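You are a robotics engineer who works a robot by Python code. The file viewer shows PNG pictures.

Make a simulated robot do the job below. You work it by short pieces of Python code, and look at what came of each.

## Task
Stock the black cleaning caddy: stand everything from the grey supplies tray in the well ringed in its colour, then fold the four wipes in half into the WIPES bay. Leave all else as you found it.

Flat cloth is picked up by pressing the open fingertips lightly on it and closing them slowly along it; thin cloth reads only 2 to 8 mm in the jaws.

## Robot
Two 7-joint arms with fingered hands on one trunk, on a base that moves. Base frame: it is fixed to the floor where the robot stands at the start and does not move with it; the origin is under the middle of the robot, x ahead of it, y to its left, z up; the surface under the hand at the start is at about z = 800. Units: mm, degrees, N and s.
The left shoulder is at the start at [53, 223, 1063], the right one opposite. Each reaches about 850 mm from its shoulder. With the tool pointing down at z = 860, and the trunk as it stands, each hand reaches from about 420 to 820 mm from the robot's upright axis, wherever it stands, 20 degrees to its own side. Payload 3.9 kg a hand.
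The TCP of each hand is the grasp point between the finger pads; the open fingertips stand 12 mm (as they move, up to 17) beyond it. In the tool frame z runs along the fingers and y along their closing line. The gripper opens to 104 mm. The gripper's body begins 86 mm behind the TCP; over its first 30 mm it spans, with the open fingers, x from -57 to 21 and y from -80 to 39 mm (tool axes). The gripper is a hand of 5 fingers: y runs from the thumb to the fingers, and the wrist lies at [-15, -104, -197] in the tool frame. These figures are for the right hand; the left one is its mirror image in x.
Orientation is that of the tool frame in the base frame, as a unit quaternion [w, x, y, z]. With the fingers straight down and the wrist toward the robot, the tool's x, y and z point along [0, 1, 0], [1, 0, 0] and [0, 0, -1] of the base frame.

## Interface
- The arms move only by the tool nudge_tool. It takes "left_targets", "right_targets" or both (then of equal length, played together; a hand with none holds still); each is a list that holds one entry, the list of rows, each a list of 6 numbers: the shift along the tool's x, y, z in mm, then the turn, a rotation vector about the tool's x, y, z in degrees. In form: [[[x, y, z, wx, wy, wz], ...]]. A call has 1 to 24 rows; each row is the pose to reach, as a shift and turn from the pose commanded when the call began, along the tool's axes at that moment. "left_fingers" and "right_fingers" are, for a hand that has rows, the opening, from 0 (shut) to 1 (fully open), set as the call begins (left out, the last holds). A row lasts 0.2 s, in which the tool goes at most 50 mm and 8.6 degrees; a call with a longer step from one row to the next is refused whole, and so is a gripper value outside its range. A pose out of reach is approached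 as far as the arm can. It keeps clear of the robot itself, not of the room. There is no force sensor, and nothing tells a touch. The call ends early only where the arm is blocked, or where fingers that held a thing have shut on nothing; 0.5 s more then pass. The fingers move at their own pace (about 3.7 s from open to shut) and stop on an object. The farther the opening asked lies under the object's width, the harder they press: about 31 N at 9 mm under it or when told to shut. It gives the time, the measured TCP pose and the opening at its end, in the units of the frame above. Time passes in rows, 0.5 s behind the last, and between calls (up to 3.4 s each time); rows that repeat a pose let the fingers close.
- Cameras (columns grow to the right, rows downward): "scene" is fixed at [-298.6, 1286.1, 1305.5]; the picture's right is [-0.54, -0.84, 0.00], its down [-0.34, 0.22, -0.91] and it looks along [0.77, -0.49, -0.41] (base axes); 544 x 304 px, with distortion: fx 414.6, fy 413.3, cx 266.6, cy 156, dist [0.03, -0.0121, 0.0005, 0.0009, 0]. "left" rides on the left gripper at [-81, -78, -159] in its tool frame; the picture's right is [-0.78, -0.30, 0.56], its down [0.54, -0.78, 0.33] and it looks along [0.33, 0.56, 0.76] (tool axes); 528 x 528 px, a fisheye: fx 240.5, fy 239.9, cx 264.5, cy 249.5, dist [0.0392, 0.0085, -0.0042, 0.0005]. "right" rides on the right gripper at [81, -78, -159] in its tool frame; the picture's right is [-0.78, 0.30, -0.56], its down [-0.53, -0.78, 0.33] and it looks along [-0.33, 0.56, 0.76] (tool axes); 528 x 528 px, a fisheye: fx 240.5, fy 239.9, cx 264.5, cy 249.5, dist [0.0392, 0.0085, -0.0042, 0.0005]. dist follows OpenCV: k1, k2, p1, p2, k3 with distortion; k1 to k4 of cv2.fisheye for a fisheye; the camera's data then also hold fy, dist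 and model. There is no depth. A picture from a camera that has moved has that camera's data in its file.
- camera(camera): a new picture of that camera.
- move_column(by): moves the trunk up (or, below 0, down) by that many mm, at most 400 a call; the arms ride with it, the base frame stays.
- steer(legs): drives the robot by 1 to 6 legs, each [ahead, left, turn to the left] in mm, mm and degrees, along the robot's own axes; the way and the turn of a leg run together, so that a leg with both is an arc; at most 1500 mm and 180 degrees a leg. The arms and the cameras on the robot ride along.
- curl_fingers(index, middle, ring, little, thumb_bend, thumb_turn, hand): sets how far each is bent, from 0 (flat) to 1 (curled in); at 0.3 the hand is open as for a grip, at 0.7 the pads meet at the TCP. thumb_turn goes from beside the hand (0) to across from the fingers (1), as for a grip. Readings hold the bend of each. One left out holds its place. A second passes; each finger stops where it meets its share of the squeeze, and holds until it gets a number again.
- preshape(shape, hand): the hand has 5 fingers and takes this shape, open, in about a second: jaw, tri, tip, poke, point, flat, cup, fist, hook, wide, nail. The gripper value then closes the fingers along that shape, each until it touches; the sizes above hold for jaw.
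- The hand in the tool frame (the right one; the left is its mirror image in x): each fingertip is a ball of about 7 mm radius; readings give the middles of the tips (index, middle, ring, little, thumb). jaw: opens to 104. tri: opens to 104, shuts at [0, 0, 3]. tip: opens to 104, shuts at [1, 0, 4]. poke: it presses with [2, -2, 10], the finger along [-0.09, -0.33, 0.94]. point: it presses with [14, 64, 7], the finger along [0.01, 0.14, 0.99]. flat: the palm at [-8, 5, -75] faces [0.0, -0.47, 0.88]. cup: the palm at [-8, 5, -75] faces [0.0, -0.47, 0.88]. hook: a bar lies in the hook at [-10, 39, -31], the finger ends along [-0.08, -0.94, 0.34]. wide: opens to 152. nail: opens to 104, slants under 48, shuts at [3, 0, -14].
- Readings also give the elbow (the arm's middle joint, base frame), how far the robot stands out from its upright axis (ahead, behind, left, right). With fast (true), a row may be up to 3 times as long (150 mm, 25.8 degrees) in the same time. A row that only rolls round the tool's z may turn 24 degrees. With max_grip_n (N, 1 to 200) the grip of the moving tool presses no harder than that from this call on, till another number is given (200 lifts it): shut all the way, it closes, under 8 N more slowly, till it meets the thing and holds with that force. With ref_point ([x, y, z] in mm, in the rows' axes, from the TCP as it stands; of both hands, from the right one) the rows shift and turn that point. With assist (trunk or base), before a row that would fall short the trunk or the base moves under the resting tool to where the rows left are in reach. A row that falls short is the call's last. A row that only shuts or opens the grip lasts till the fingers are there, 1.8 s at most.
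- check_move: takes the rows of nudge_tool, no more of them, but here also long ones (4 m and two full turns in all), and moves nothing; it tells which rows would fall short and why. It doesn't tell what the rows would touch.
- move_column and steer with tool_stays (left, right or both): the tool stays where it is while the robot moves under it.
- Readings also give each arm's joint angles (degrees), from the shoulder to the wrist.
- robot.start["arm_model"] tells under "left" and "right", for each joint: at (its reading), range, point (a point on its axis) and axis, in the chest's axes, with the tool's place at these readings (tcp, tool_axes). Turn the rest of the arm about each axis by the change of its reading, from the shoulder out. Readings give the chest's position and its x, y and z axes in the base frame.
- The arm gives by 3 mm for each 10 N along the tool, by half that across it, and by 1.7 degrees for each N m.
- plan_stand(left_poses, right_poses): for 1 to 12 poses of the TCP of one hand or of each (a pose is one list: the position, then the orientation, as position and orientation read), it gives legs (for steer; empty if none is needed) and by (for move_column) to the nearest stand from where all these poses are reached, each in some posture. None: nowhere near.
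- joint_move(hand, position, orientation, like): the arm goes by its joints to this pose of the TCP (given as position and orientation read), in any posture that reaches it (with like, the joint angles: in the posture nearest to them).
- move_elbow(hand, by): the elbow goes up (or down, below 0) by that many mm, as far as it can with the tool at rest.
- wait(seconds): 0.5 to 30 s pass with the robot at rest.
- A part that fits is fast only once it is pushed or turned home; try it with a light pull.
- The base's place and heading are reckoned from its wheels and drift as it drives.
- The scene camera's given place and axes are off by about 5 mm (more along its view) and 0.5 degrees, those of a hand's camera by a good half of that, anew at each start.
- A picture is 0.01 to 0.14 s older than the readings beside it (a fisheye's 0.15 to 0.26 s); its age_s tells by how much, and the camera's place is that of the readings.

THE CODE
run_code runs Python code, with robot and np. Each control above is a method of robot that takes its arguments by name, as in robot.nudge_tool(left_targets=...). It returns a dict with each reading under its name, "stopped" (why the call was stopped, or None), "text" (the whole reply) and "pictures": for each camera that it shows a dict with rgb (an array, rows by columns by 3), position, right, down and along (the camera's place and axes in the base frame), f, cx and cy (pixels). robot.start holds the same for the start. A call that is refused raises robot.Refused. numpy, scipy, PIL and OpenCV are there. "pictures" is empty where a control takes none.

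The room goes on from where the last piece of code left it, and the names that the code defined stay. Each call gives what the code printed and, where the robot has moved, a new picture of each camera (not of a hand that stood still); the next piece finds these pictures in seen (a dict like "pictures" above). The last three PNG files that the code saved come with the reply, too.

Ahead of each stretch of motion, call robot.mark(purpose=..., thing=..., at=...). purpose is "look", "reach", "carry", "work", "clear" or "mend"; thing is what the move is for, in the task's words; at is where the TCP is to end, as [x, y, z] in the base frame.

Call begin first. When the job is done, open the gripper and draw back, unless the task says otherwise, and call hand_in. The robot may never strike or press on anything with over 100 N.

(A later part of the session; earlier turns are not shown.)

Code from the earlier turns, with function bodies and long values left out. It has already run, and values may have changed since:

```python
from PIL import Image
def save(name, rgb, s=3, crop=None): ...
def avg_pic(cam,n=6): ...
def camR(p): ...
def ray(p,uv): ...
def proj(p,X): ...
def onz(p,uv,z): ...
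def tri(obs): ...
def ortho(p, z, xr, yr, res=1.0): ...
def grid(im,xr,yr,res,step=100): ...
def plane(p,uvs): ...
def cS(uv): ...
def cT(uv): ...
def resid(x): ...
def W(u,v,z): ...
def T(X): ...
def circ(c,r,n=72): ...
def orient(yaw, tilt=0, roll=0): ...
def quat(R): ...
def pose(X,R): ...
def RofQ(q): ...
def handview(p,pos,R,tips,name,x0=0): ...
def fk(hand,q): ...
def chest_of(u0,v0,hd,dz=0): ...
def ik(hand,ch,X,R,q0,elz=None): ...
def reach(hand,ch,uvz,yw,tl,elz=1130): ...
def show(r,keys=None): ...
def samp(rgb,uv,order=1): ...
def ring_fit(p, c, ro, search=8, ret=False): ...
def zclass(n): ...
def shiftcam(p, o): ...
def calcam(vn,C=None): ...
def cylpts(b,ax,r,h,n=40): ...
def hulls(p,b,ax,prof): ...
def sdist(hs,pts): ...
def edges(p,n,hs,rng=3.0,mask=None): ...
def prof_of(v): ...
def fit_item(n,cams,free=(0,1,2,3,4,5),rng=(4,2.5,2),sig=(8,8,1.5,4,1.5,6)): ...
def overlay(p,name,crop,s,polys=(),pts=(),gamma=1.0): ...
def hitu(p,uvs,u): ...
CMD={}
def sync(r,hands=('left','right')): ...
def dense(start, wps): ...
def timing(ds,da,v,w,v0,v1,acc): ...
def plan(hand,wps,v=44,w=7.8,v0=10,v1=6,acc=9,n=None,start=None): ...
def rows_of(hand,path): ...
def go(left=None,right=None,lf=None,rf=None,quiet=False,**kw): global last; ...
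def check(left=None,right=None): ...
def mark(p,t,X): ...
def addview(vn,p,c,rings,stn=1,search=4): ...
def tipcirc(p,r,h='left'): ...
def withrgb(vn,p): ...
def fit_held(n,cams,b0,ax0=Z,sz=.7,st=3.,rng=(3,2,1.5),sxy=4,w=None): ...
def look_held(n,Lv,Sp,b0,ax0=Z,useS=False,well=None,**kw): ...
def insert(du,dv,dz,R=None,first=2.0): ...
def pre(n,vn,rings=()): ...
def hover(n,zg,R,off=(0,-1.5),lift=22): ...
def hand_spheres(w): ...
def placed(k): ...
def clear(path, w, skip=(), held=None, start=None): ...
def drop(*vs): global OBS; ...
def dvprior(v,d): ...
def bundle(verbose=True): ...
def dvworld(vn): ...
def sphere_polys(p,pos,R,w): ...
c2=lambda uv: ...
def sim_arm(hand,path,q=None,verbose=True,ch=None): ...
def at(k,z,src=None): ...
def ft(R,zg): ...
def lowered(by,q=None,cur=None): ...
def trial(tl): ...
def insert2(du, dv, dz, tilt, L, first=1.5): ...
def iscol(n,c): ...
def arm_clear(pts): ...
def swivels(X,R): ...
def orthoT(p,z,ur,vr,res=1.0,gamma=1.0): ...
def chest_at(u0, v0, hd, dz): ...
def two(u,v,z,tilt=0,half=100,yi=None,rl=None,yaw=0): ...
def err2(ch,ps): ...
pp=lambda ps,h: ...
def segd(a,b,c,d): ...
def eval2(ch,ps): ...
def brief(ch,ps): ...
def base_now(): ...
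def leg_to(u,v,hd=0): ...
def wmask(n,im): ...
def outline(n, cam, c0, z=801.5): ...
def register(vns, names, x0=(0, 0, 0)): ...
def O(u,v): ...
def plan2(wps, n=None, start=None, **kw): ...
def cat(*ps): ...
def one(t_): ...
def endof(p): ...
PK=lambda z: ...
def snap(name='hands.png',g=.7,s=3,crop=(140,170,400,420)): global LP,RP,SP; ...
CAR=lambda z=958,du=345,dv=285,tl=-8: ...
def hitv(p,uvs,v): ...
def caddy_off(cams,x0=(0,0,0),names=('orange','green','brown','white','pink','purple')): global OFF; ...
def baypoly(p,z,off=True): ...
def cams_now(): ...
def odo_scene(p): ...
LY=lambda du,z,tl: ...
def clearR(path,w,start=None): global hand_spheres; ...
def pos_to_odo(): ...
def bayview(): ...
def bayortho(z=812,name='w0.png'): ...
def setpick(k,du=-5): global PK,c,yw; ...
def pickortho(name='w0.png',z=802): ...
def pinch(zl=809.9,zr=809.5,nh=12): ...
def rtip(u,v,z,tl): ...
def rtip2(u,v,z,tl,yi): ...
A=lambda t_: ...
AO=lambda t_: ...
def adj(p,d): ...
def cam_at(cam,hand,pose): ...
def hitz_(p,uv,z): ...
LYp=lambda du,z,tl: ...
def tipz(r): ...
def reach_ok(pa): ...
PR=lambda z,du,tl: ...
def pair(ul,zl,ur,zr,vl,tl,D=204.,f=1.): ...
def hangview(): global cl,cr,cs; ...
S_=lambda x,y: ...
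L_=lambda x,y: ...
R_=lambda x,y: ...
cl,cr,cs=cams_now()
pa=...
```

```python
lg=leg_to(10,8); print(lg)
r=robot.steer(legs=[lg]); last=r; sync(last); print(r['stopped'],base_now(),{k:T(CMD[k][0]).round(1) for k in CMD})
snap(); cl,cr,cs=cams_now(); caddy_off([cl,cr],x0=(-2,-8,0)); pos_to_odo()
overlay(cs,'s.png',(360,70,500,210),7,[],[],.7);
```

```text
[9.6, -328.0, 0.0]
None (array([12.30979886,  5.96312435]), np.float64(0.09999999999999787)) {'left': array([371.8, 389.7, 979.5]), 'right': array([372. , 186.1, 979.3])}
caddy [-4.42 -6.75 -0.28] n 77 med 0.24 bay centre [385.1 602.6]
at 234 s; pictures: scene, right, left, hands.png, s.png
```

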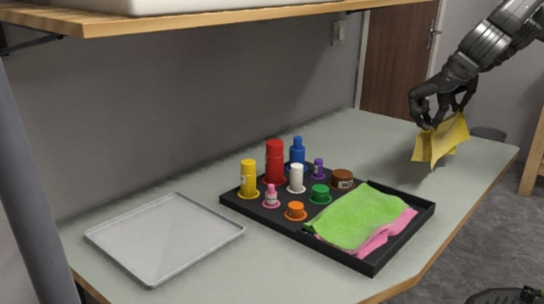

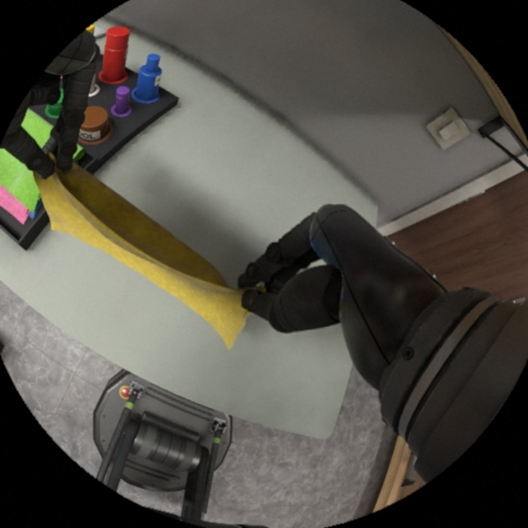

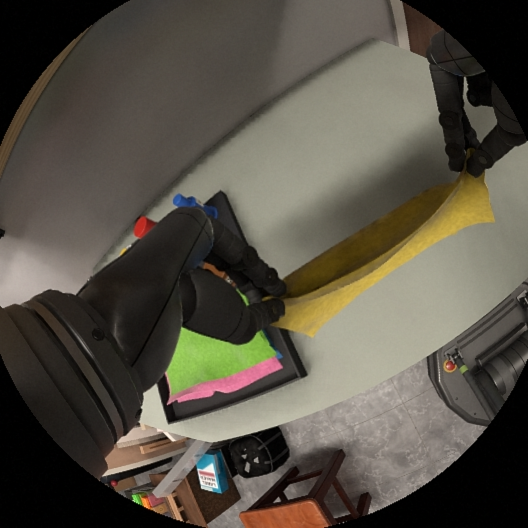

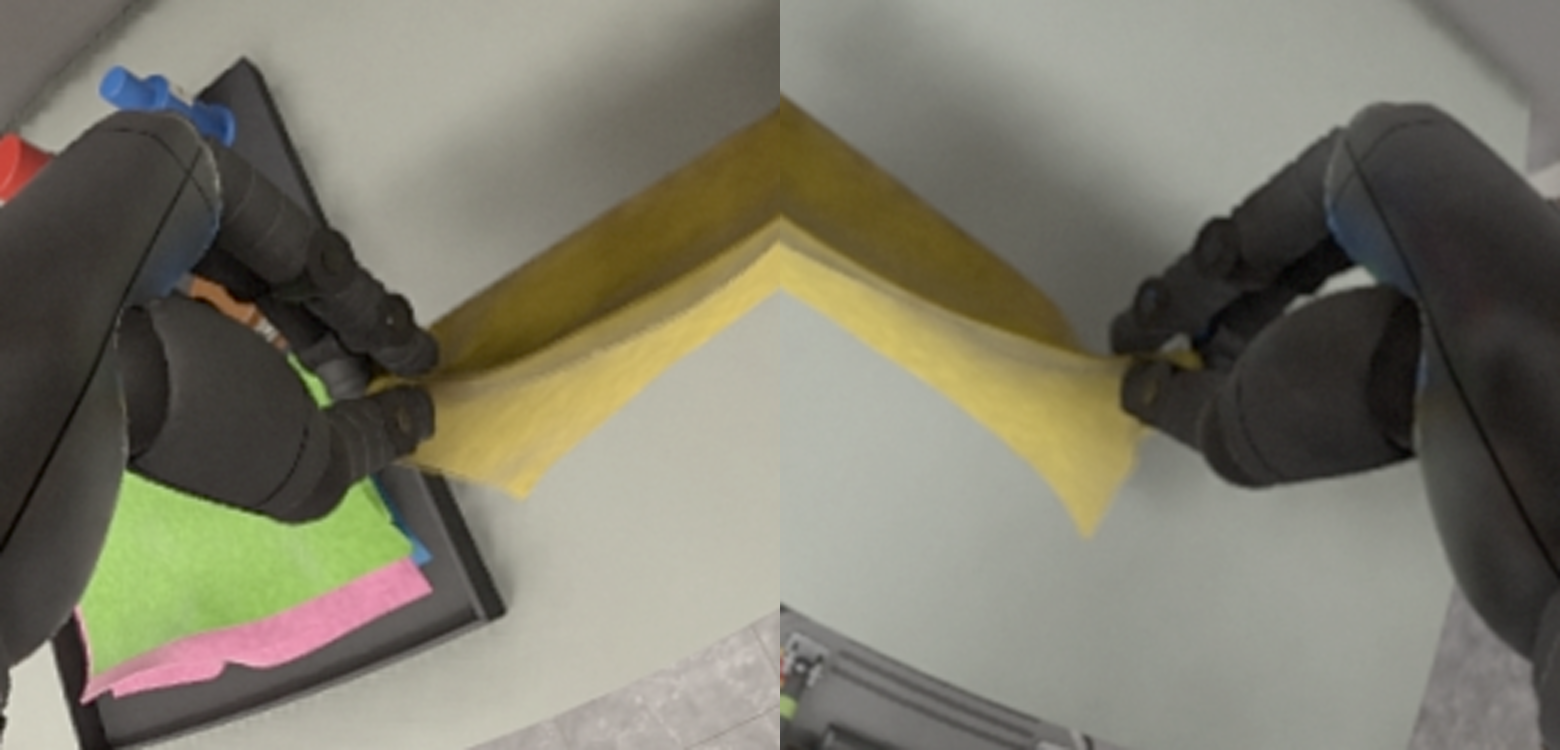

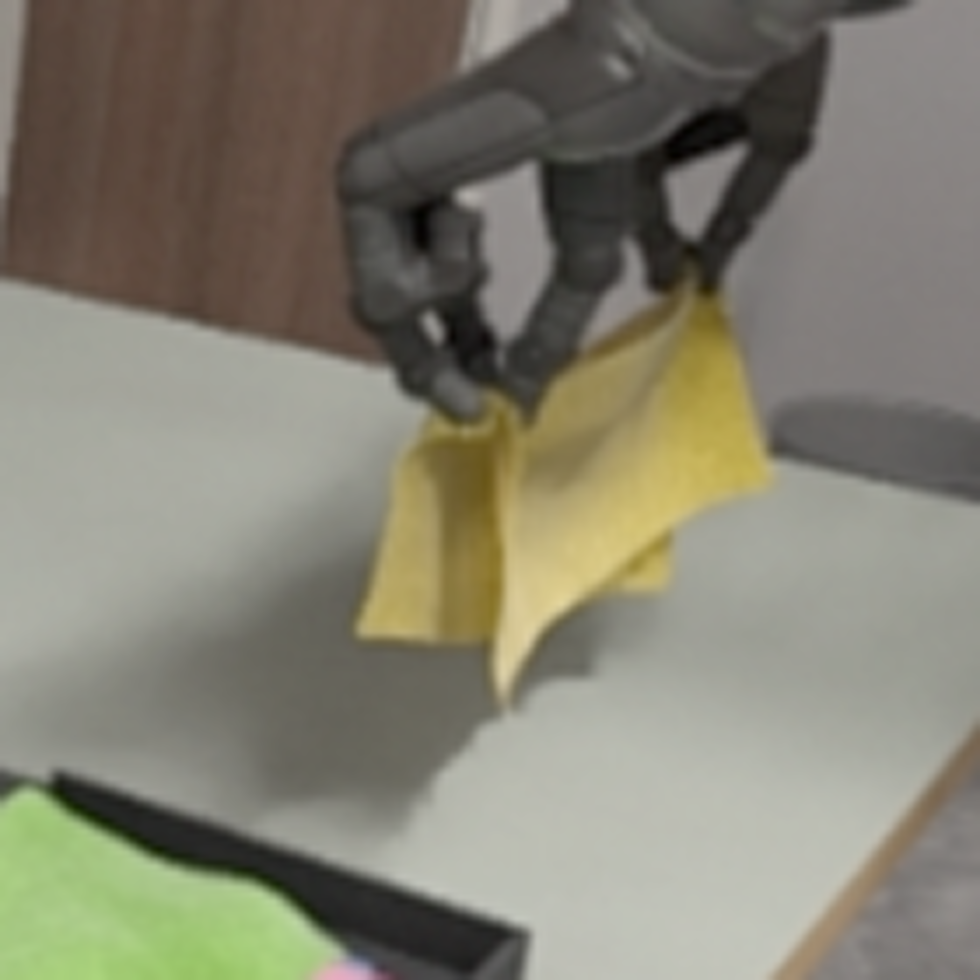

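```python
pa=plan2([(pair(470,956,470,943,385,2),22),(pair(442,930,442,916,385,2),15),(pair(414,910,414,896,385,2),0)],v=26,v0=9,v1=6,acc=6)
print([(T(a[0]).round(0).tolist(),T(b[0]).round(0).tolist()) for a,b in zip(pa['left'],pa['right'])])
clear(pa['left'],0); sim_arm('left',pa['left']); sim_arm('right',pa['right'])
def benchview(z=802,cu=425,cv=283):
    global cl,cr,cs
    snap(); cl,cr,cs=cams_now(); overlay(cs,'s.png',(350,100,480,210),8,[],[],.6)
    Image.fromarray(np.hstack([overlay(cl,None,(200,90,528,460),2.6,[],[],.6),overlay(cr,None,(0,90,328,460),2.6,[],[],.6)])).save('hands.png')
    ur=(cu-150,cu+150); vr=(cv-160,cv+160)
    Image.fromarray(np.hstack([grid(orthoT(k,z,ur,vr,.42,.7),ur,vr,.42,50) for k in(cl,cr)])).save('w0.png')
if reach_ok(pa):
    mark('mend','yellow wipe',W(425,385,812)); r=go(**pa); benchview()
```

```text
[([382.0, 389.0, 977.0], [383.0, 186.0, 975.0]), ([398.0, 388.0, 973.0], [398.0, 185.0, 970.0]), ([419.0, 387.0, 968.0], [419.0, 184.0, 962.0]), ([442.0, 386.0, 963.0], [442.0, 183.0, 953.0]), ([461.0, 385.0, 951.0], [462.0, 182.0, 940.0]), ([446.0, 385.0, 934.0], [447.0, 181.0, 921.0]), ([432.0, 385.0, 923.0], [432.0, 181.0, 909.0]), ([421.0, 385.0, 915.0], [421.0, 181.0, 901.0]), ([414.0, 385.0, 910.0], [414.0, 181.0, 896.0])]
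clearance {}
  arm: shelf (138, 1.0, [461.0, 385.0, 951.0], [234.0, 213.0, 1346.0]) err 0.0 end q [159.  -2. 136. 130. 102.  44.  53.] elbow [ 239.  232. 1343.] min q4 121
  arm: shelf (114, 0.0, [462.0, 182.0, 940.0], [370.0, -165.0, 1170.0]) err 0.0 end q [ 115.   -8.  -99.  102. -116.   82.  -65.] elbow [ 373. -152. 1155.] min q4 94
every row is in reach
left fingertips at
left rows 9 t 236.7 at [413.9 382.3 911.1] err [-0.1 -2.7  1.1] [ 0.14 -0.07 -0.07] open 0.0 elbow [ 230.  234. 1348.] q [160.4, -1.1, 137.2, 131.0, 101.5, 41.8, 52.6]
right rows 9 t 236.7 at [413.9 179.1 896.3] err [-0.1 -2.4  0.3] [-0.09 -0.09  0.3 ] open 0.0 elbow [ 383. -161. 1114.] q [107.2, -6.8, -92.9, 103.1, -122.4, 89.7, -69.1]
at 238 s; pictures: scene, right, left, s.png, hands.png, w0.png
```

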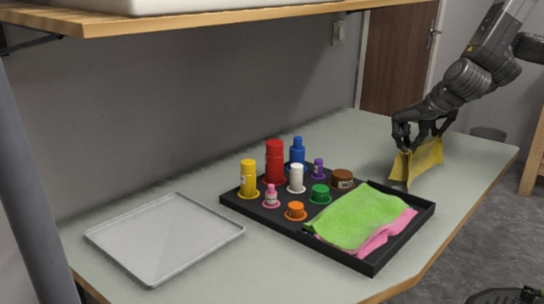

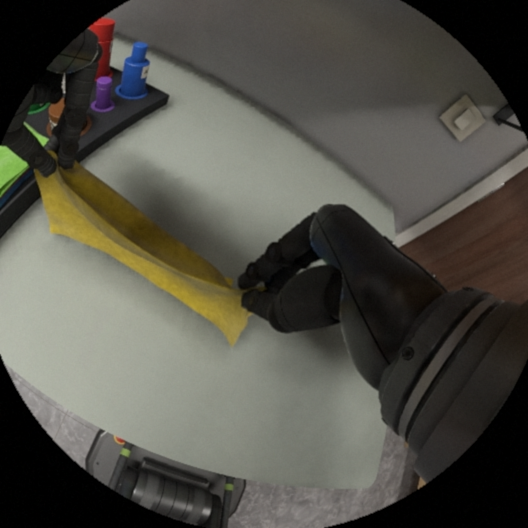

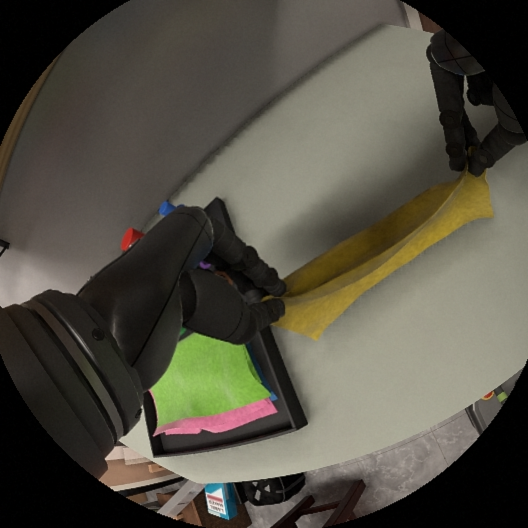

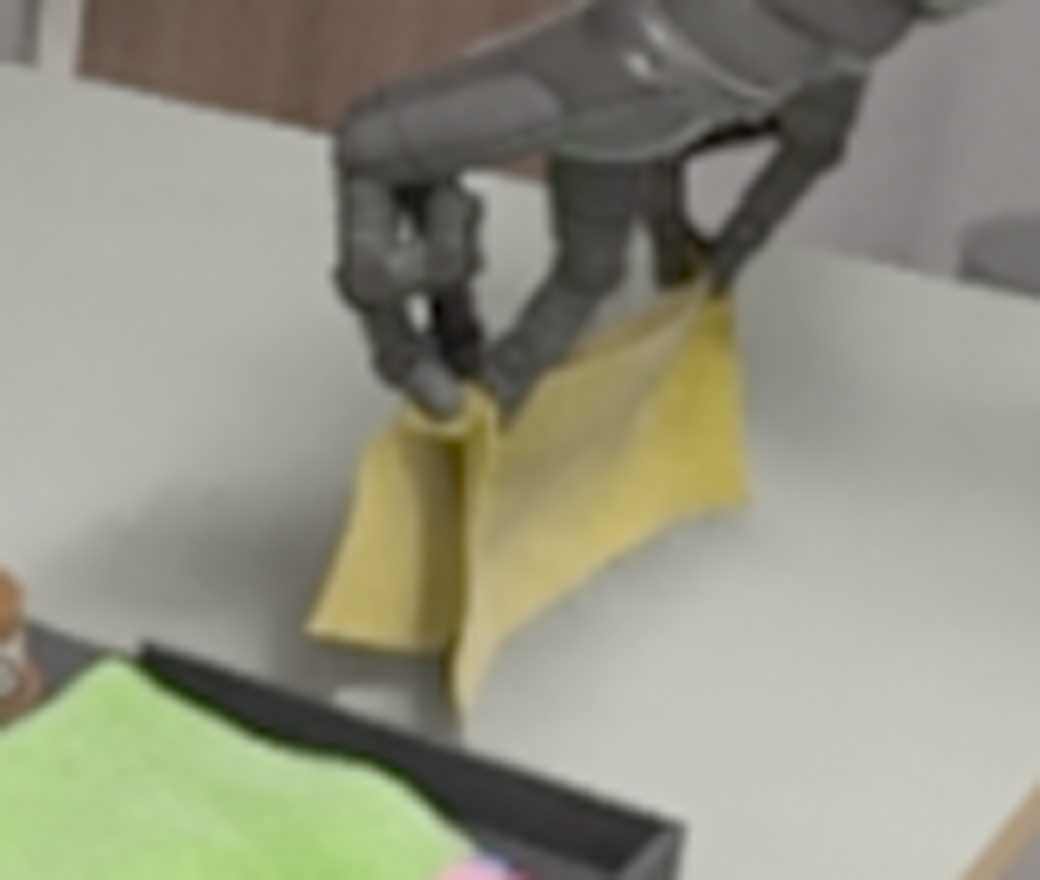

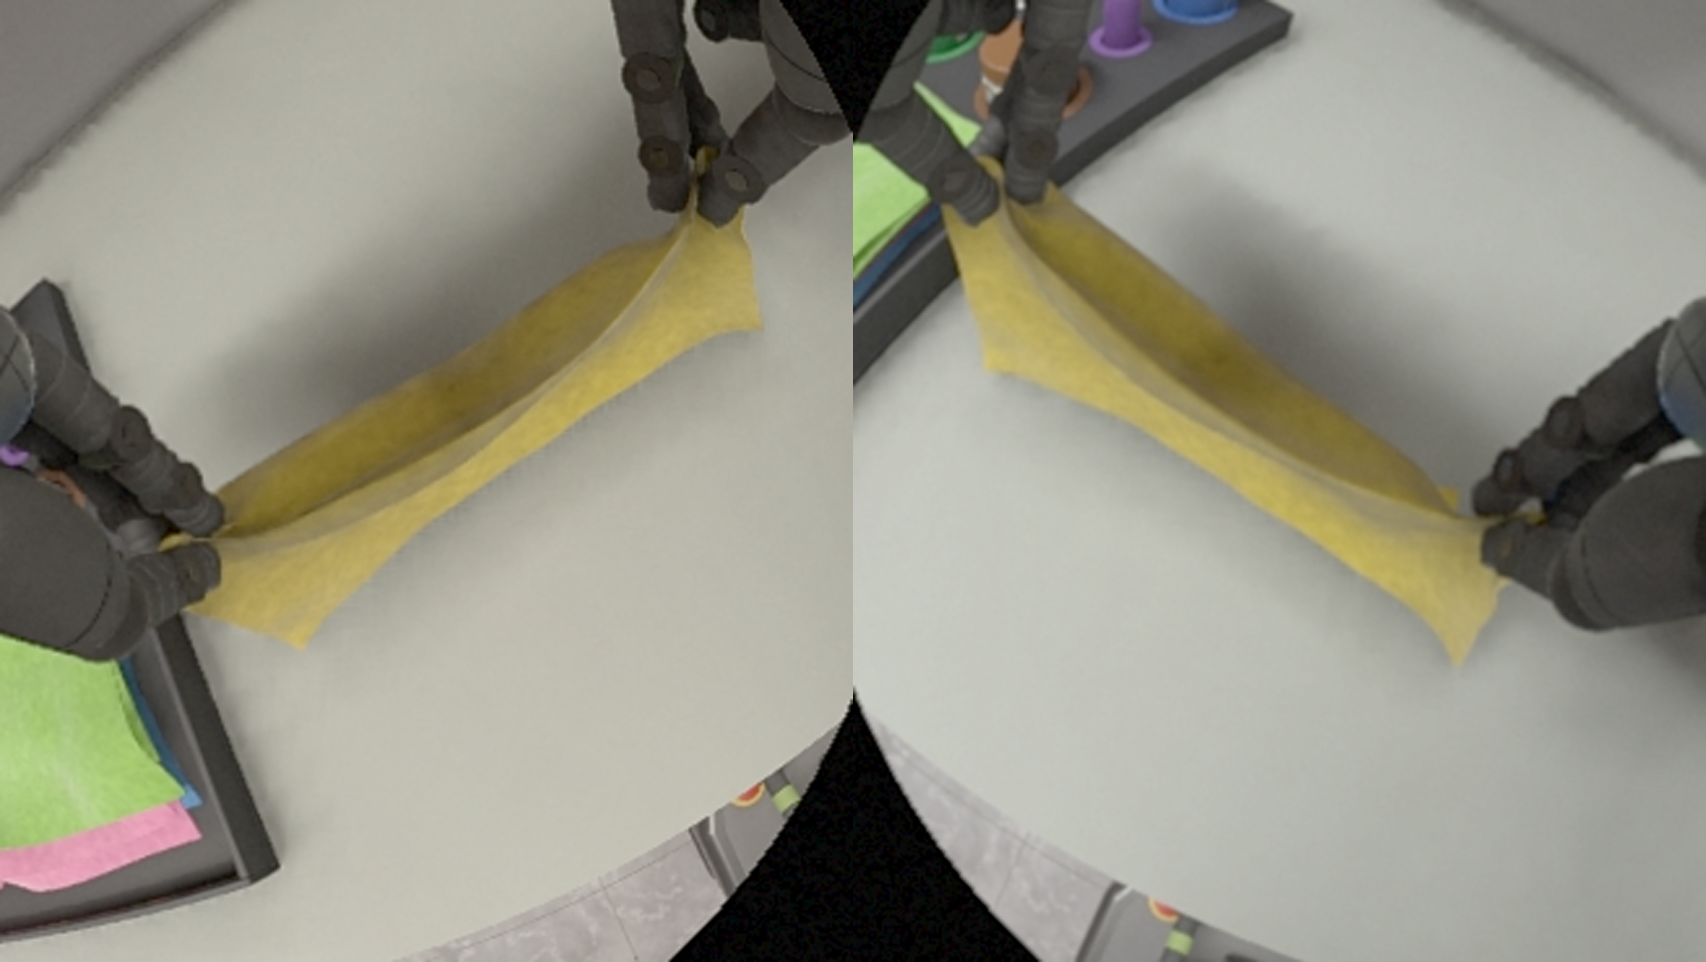

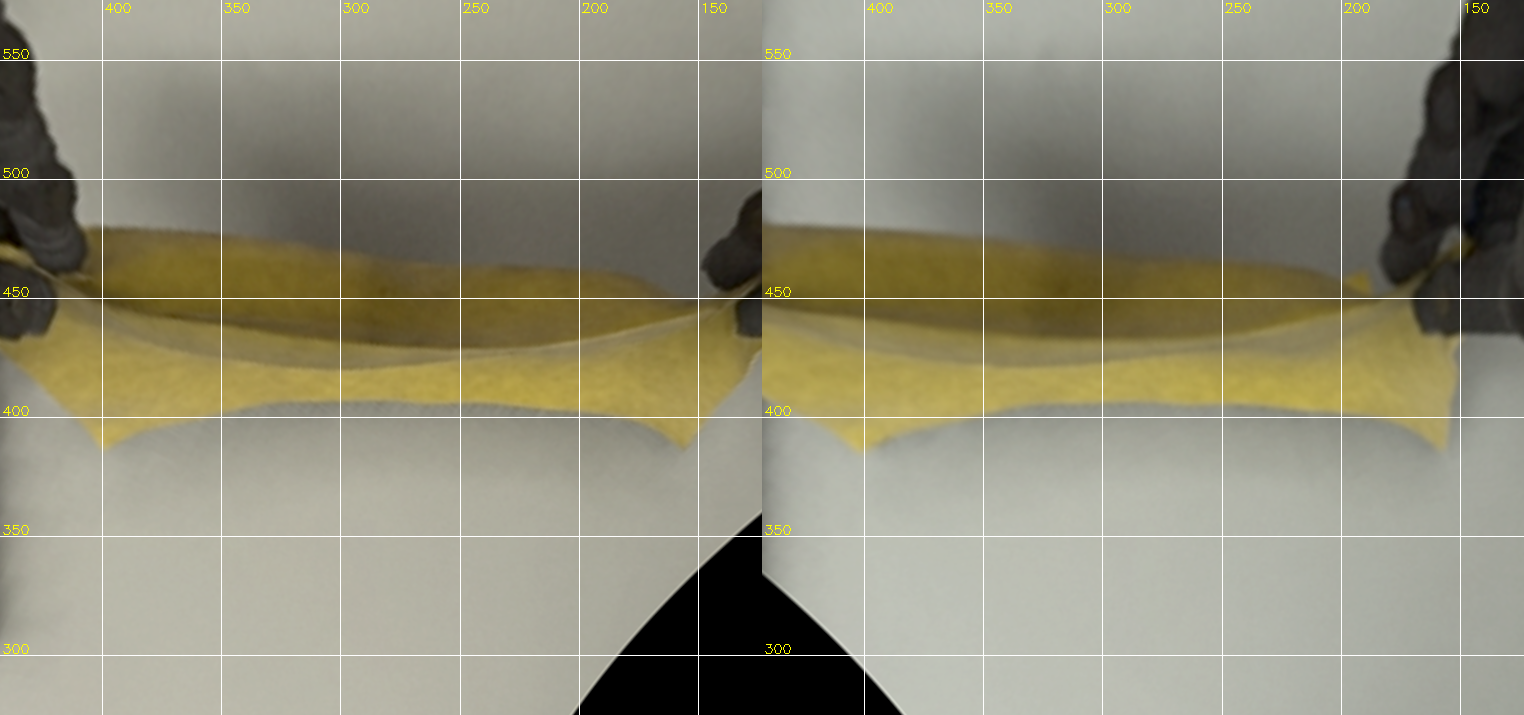

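```python
pa=plan2([(pair(436,897,433,884,385,2),8),(pair(426,874,428,866,385,2),10),(pair(426,850,428,848,385,2),0)],v=12,v0=8,v1=6,acc=4)
print([(T(a[0]).round(0).tolist(),T(b[0]).round(0).tolist()) for a,b in zip(pa['left'],pa['right'])])
r=go(**pa); benchview()
```

```text
[([422.0, 385.0, 905.0], [420.0, 181.0, 892.0]), ([431.0, 385.0, 899.0], [428.0, 181.0, 887.0]), ([433.0, 385.0, 889.0], [431.0, 181.0, 879.0]), ([428.0, 385.0, 879.0], [429.0, 181.0, 871.0]), ([426.0, 385.0, 868.0], [428.0, 181.0, 862.0]), ([426.0, 385.0, 857.0], [428.0, 181.0, 854.0]), ([426.0, 385.0, 850.0], [428.0, 181.0, 848.0])]
left rows 7 t 239.5 at [426.2 383.  851.1] err [ 0.2 -2.   1.1] [0.48 0.03 0.14] open 0.0 elbow [ 279.  268. 1310.] q [149.7, 5.0, 140.7, 128.2, 113.1, 45.3, 43.3]
right rows 7 t 239.5 at [428.1 179.1 848.7] err [ 0.1 -1.9  0.7] [0.37 0.22 0.15] open 0.0 elbow [ 385. -156. 1060.] q [97.7, -7.7, -93.7, 99.0, -130.5, 91.7, -74.7]
at 240 s; pictures: scene, right, left, s.png, hands.png, w0.png
```

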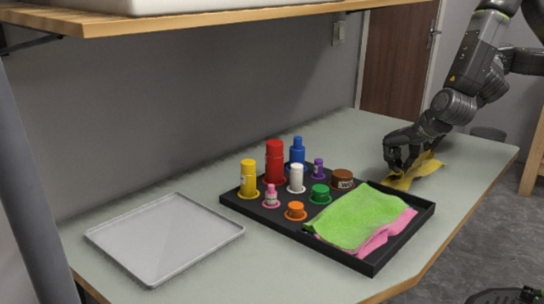

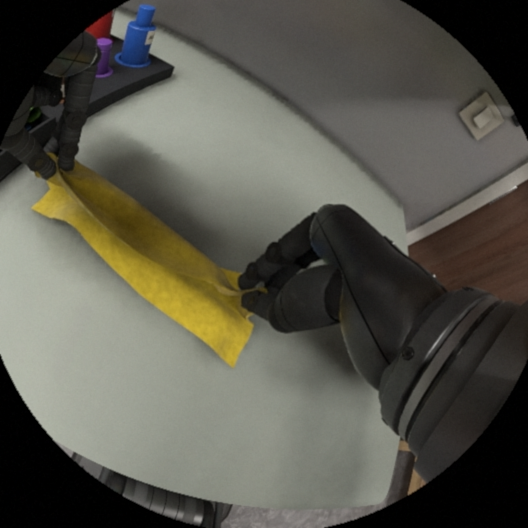

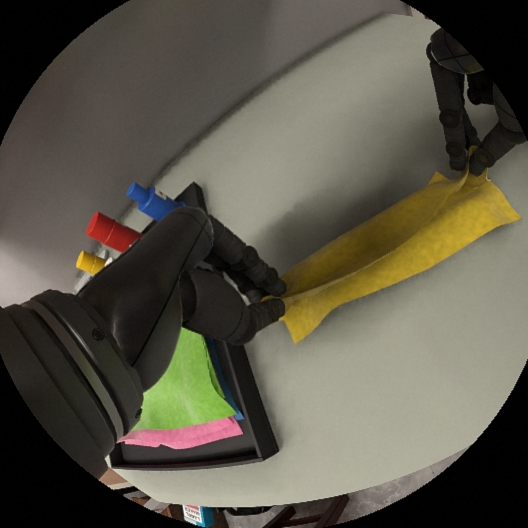

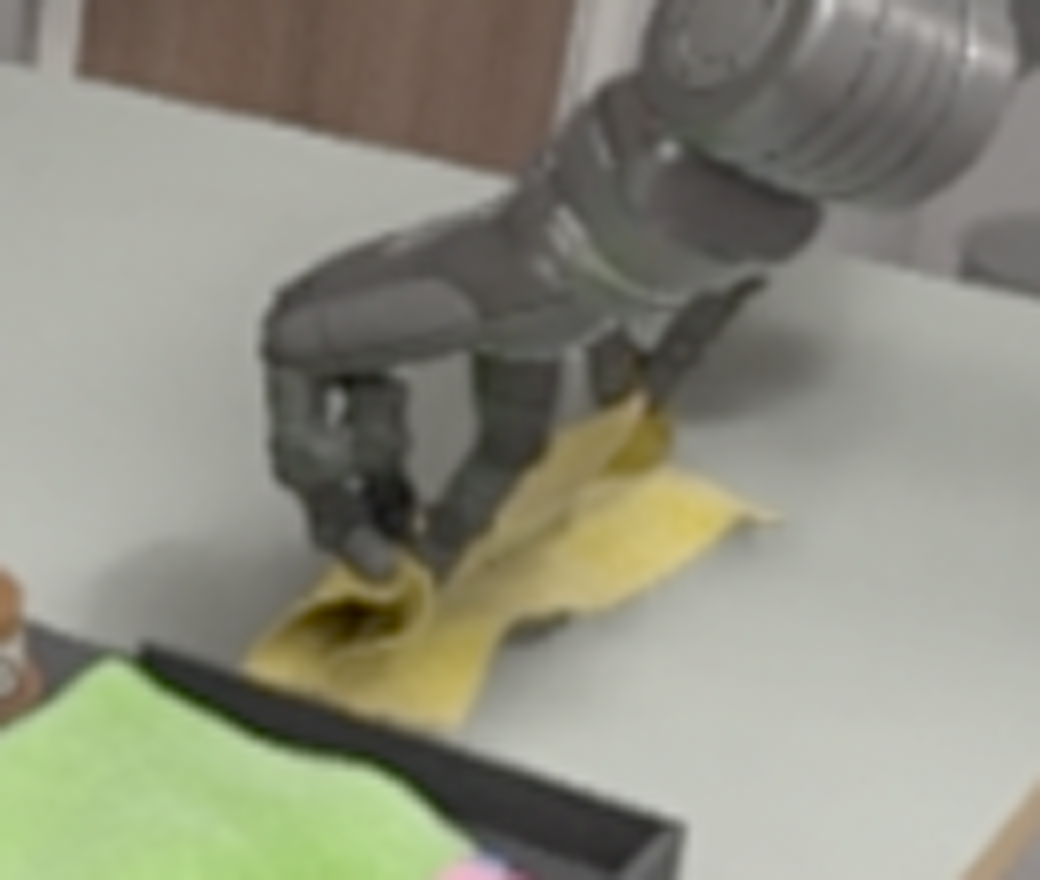

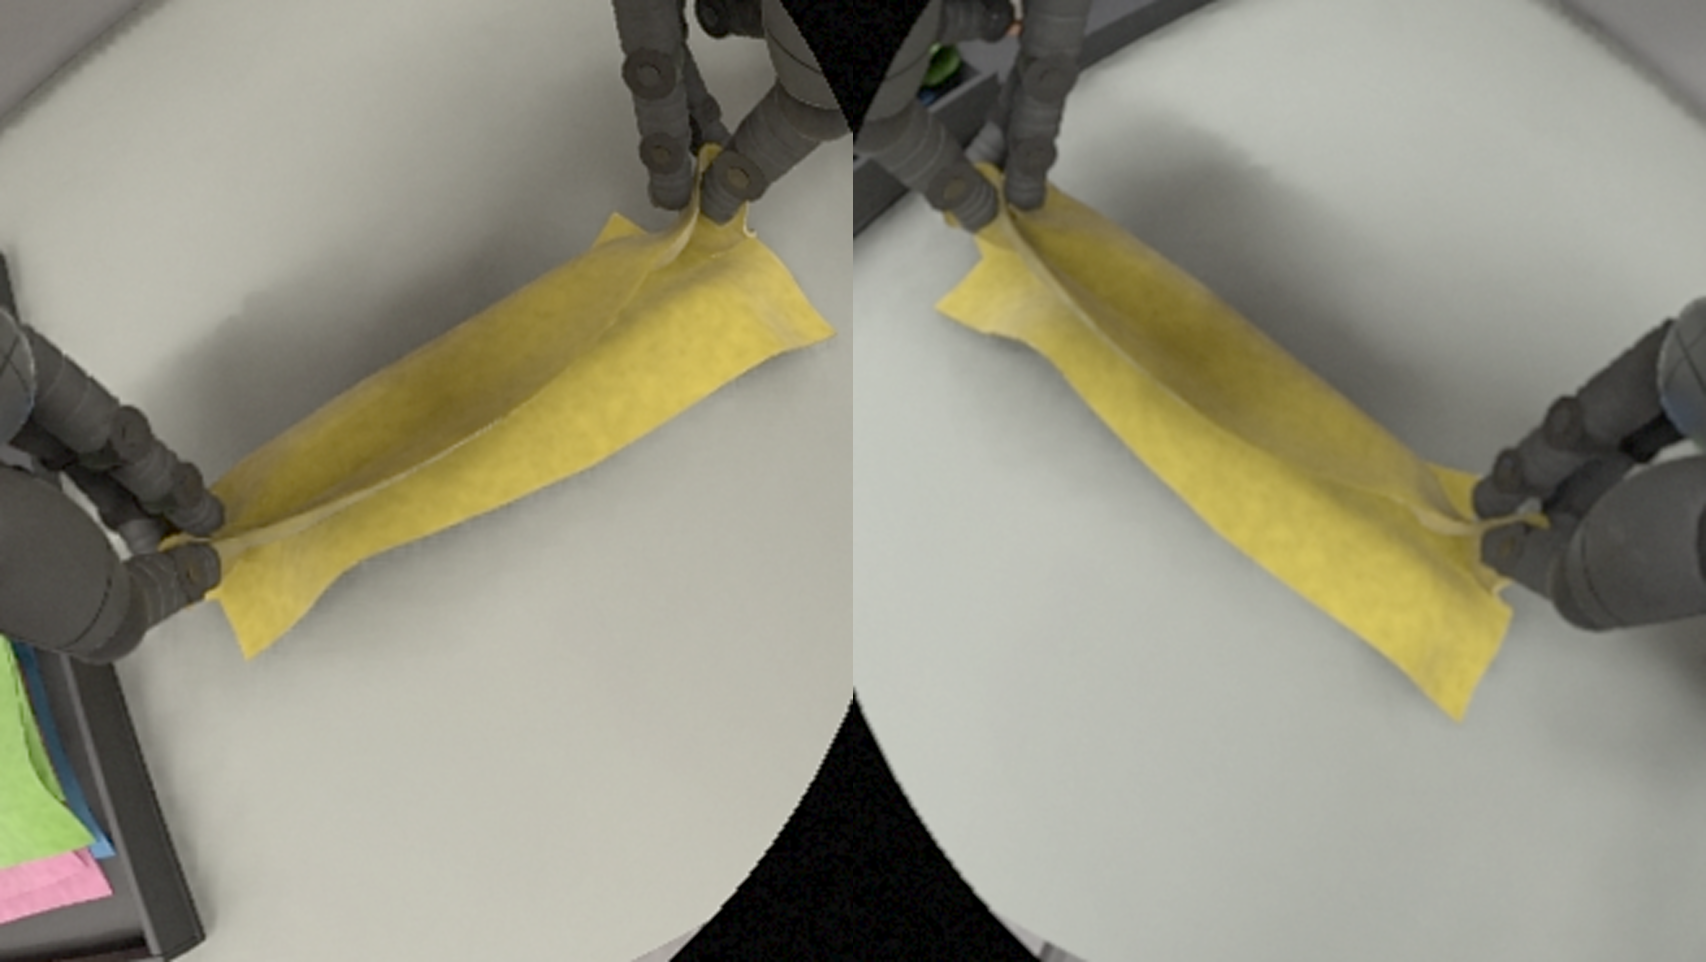

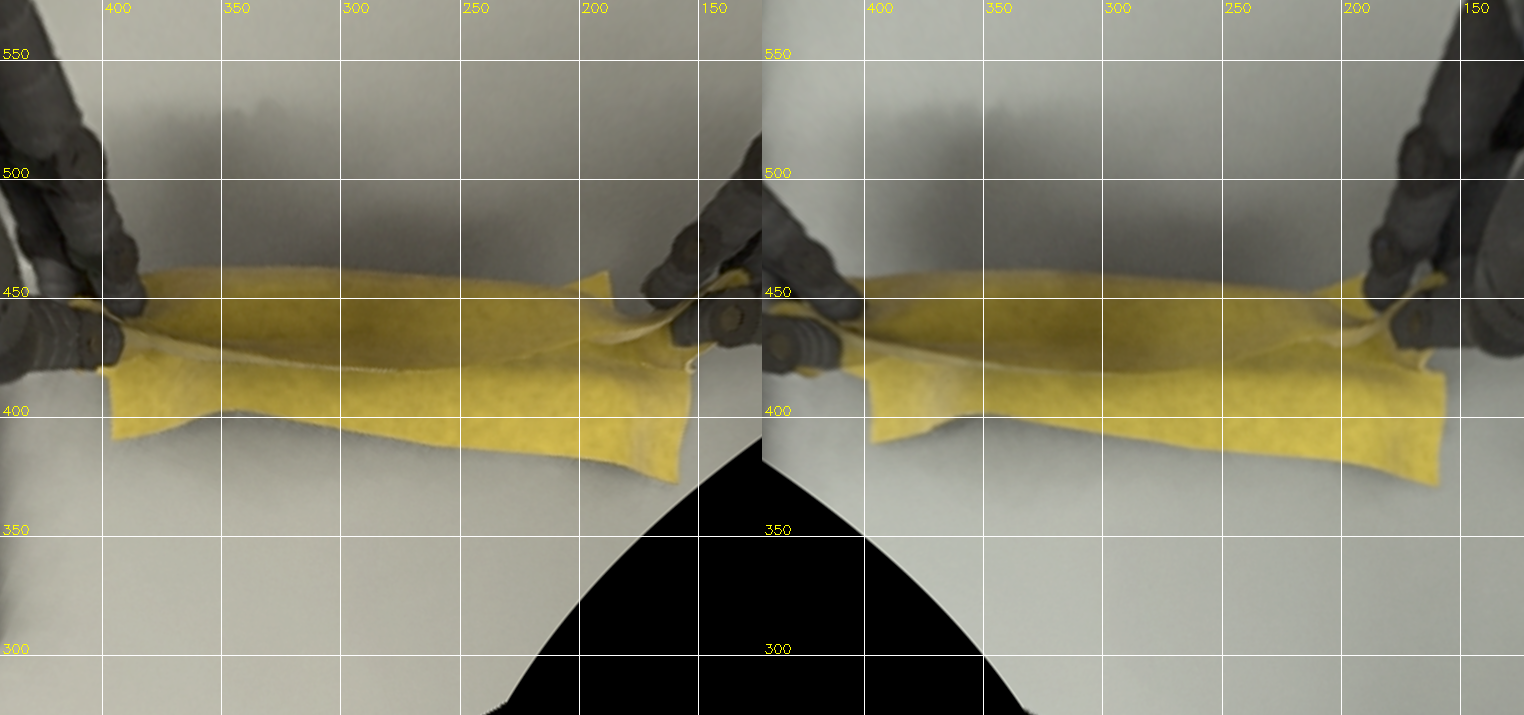

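```python
pa=plan2([(pair(398,840,385,840,385,-2),20),(pair(376,826,350,826,385,-5),0)],v=18,v0=8,v1=5,acc=4)
print([(T(a[0]).round(0).tolist(),T(b[0]).round(0).tolist()) for a,b in zip(pa['left'],pa['right'])])
if reach_ok(pa):
    r=go(**pa); benchview()
```

```text
[([420.0, 385.0, 848.0], [419.0, 181.0, 846.0]), ([412.0, 385.0, 845.0], [407.0, 181.0, 844.0]), ([402.0, 385.0, 841.0], [392.0, 181.0, 841.0]), ([393.0, 385.0, 836.0], [377.0, 182.0, 836.0]), ([385.0, 385.0, 832.0], [365.0, 182.0, 832.0]), ([380.0, 385.0, 828.0], [356.0, 182.0, 828.0]), ([376.0, 385.0, 826.0], [350.0, 183.0, 826.0])]
every row is in reach
left fingertips at
left rows 7 t 241.9 at [376.4 382.7 826.7] err [ 0.4 -2.3  0.7] [0.2  0.15 0.11] open 0.0 elbow [ 286.  283. 1300.] q [147.5, 7.5, 137.5, 129.3, 101.6, 47.0, 41.6]
right rows 7 t 241.9 at [350.3 180.8 826.3] err [ 0.3 -1.9  0.3] [ 0.08 -0.33  0.32] open 0.0 elbow [ 375. -124. 1035.] q [92.9, -13.4, -92.9, 103.0, -126.0, 102.4, -61.0]
at 242 s; pictures: scene, right, left, s.png, hands.png, w0.png
```

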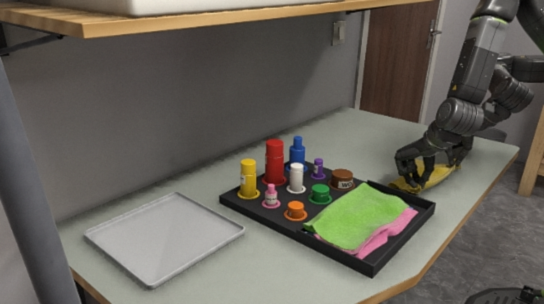

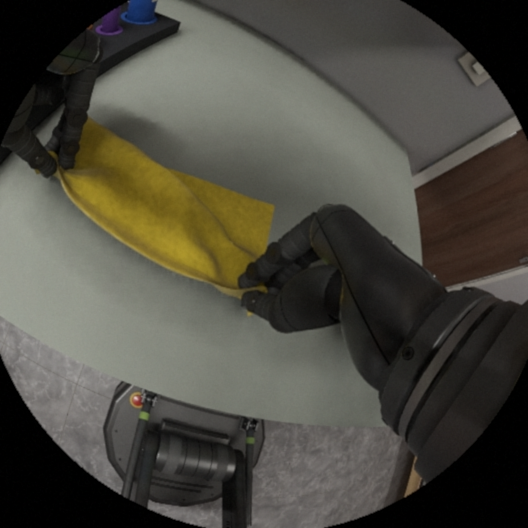

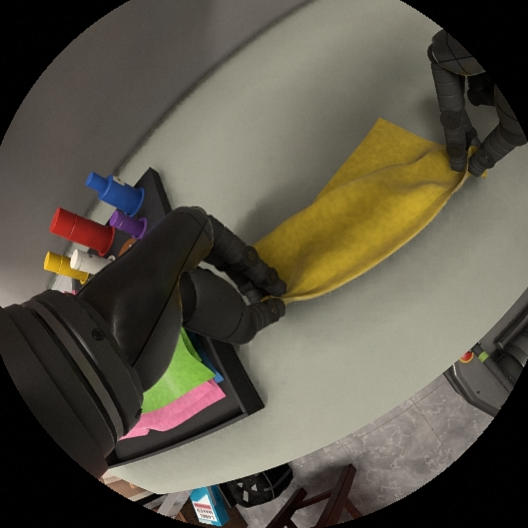

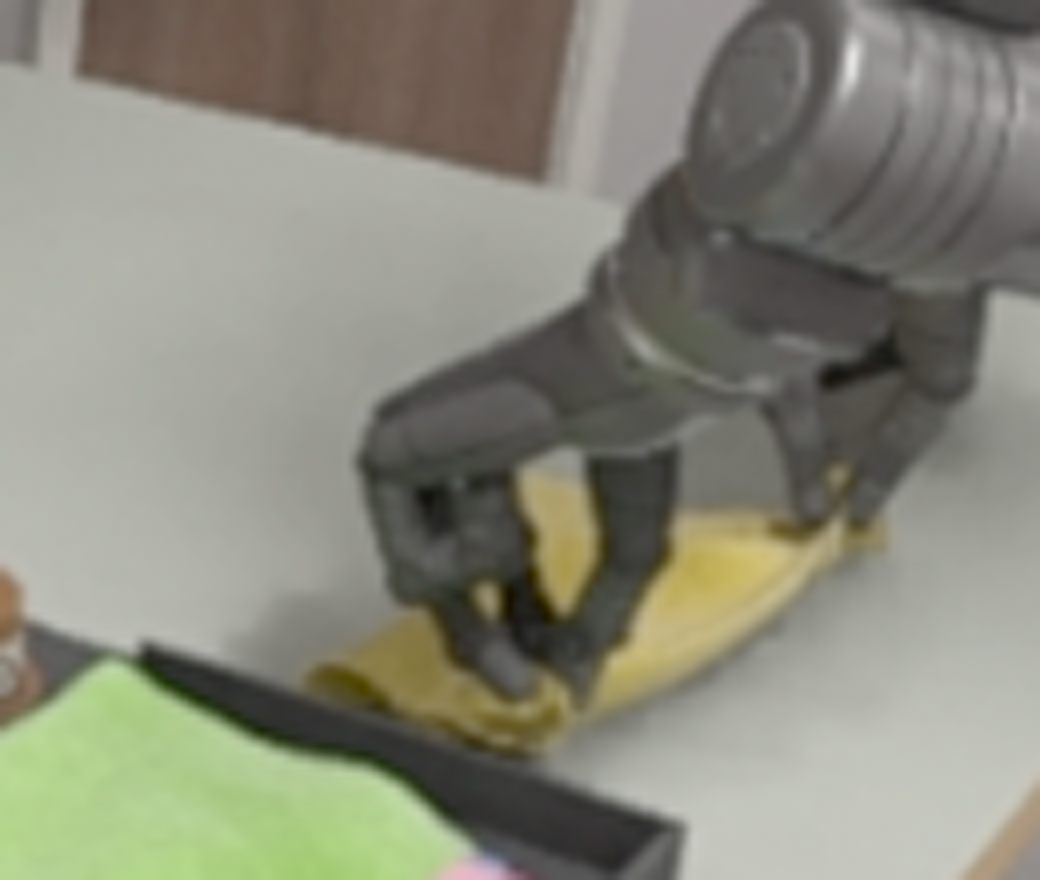

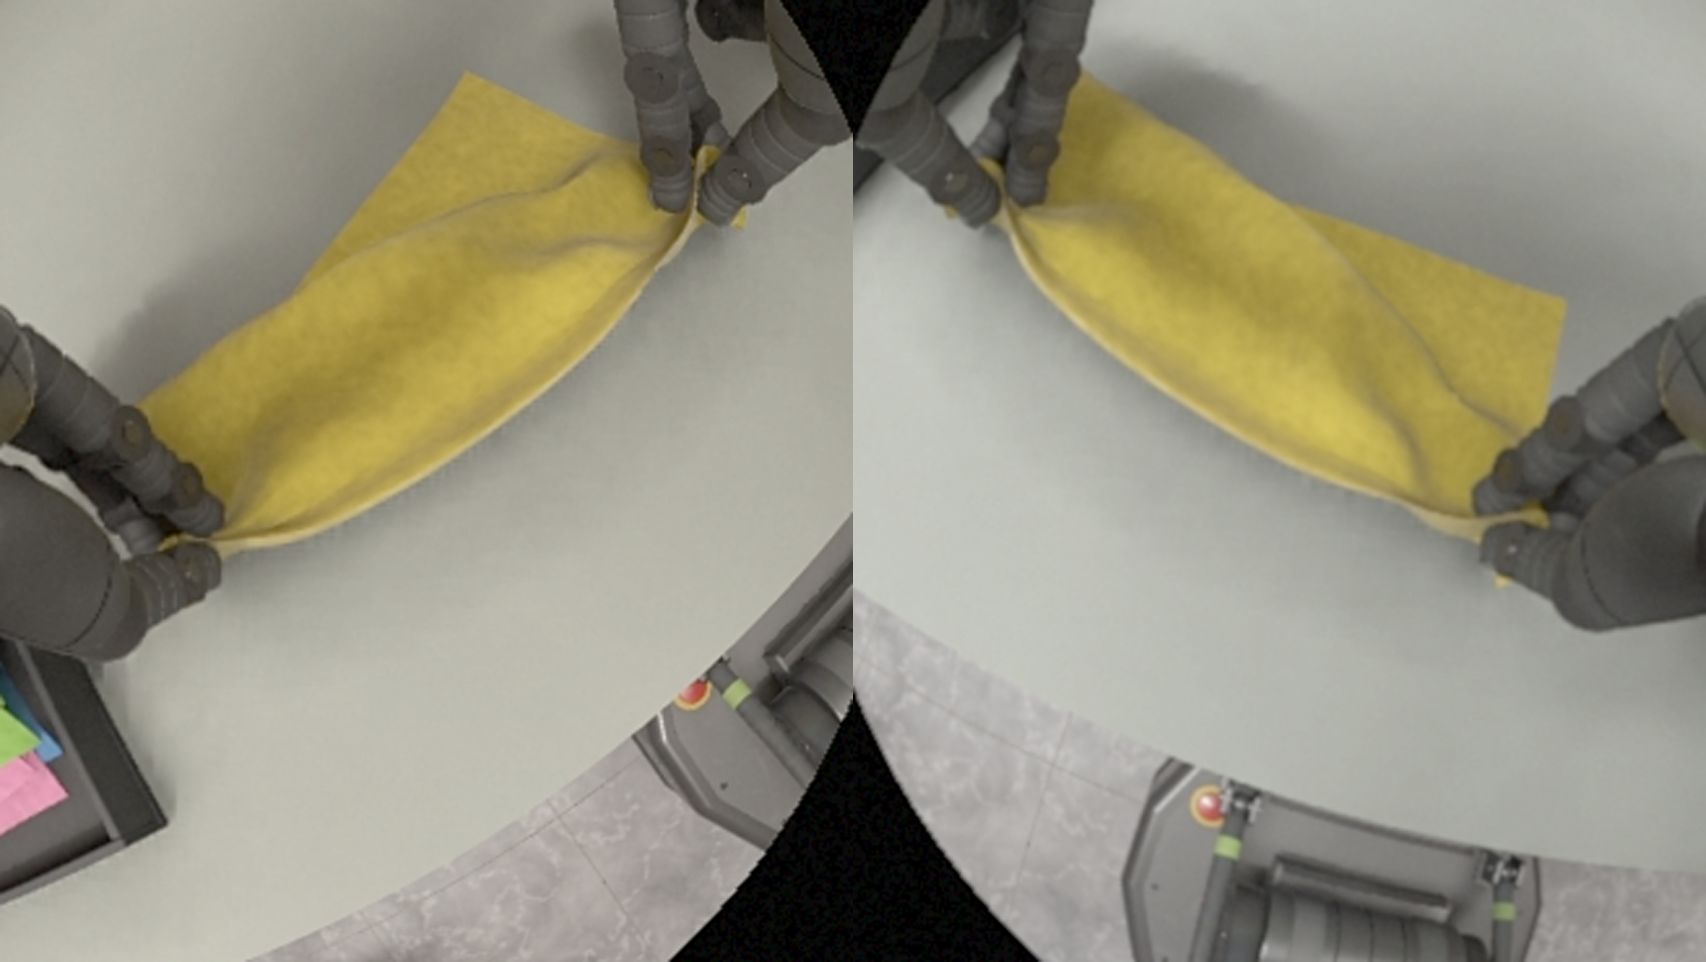

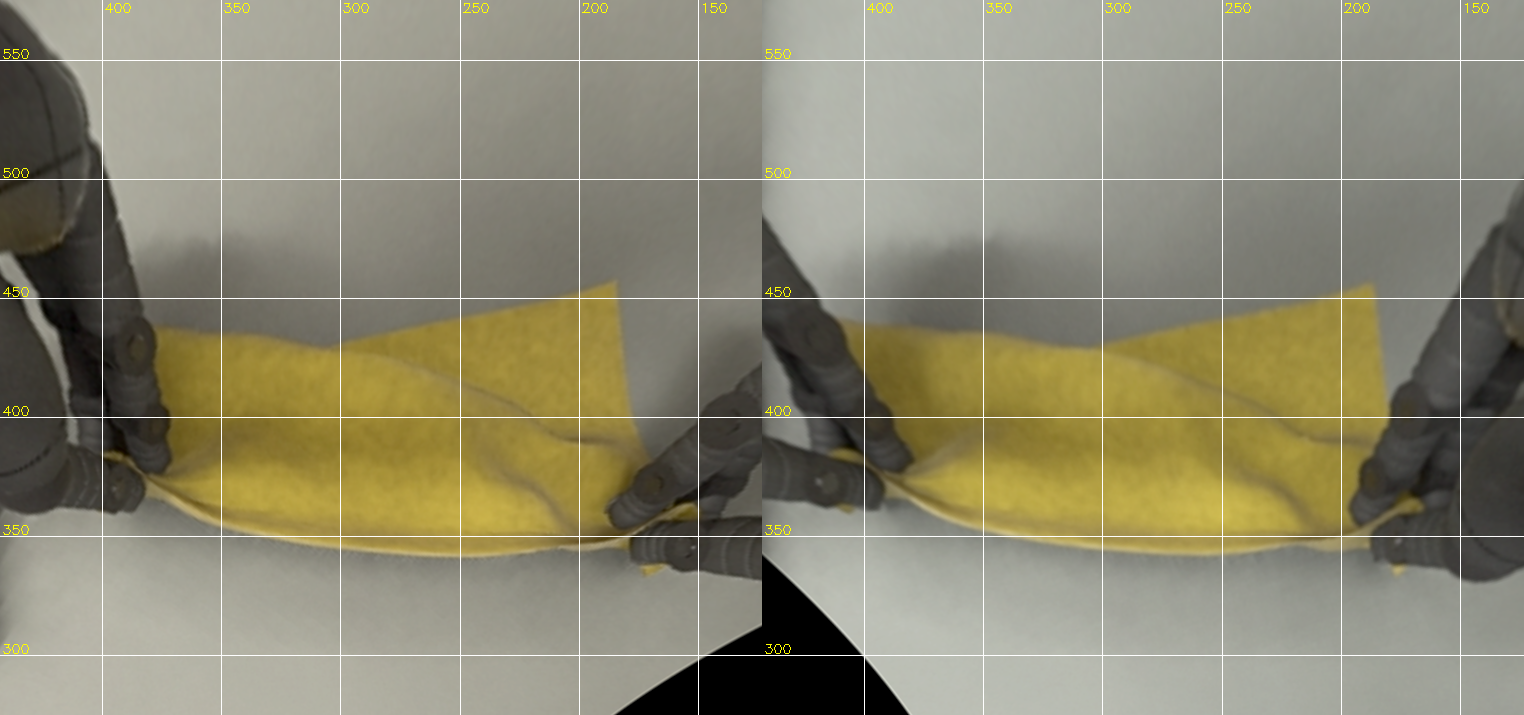

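```python
SP=avg_pic('scene',10); cl,cr,cs=cams_now()
overlay(cs,'s.png',(382,160,432,200),22,[],[],.7)
Image.fromarray(np.hstack([overlay(cl,None,(225,220,345,330),7,[],[],.6),overlay(cr,None,(20,95,140,205),7,[],[],.6)])).save('hands.png')
```

```text
at 242 s; pictures: s.png, hands.png
```

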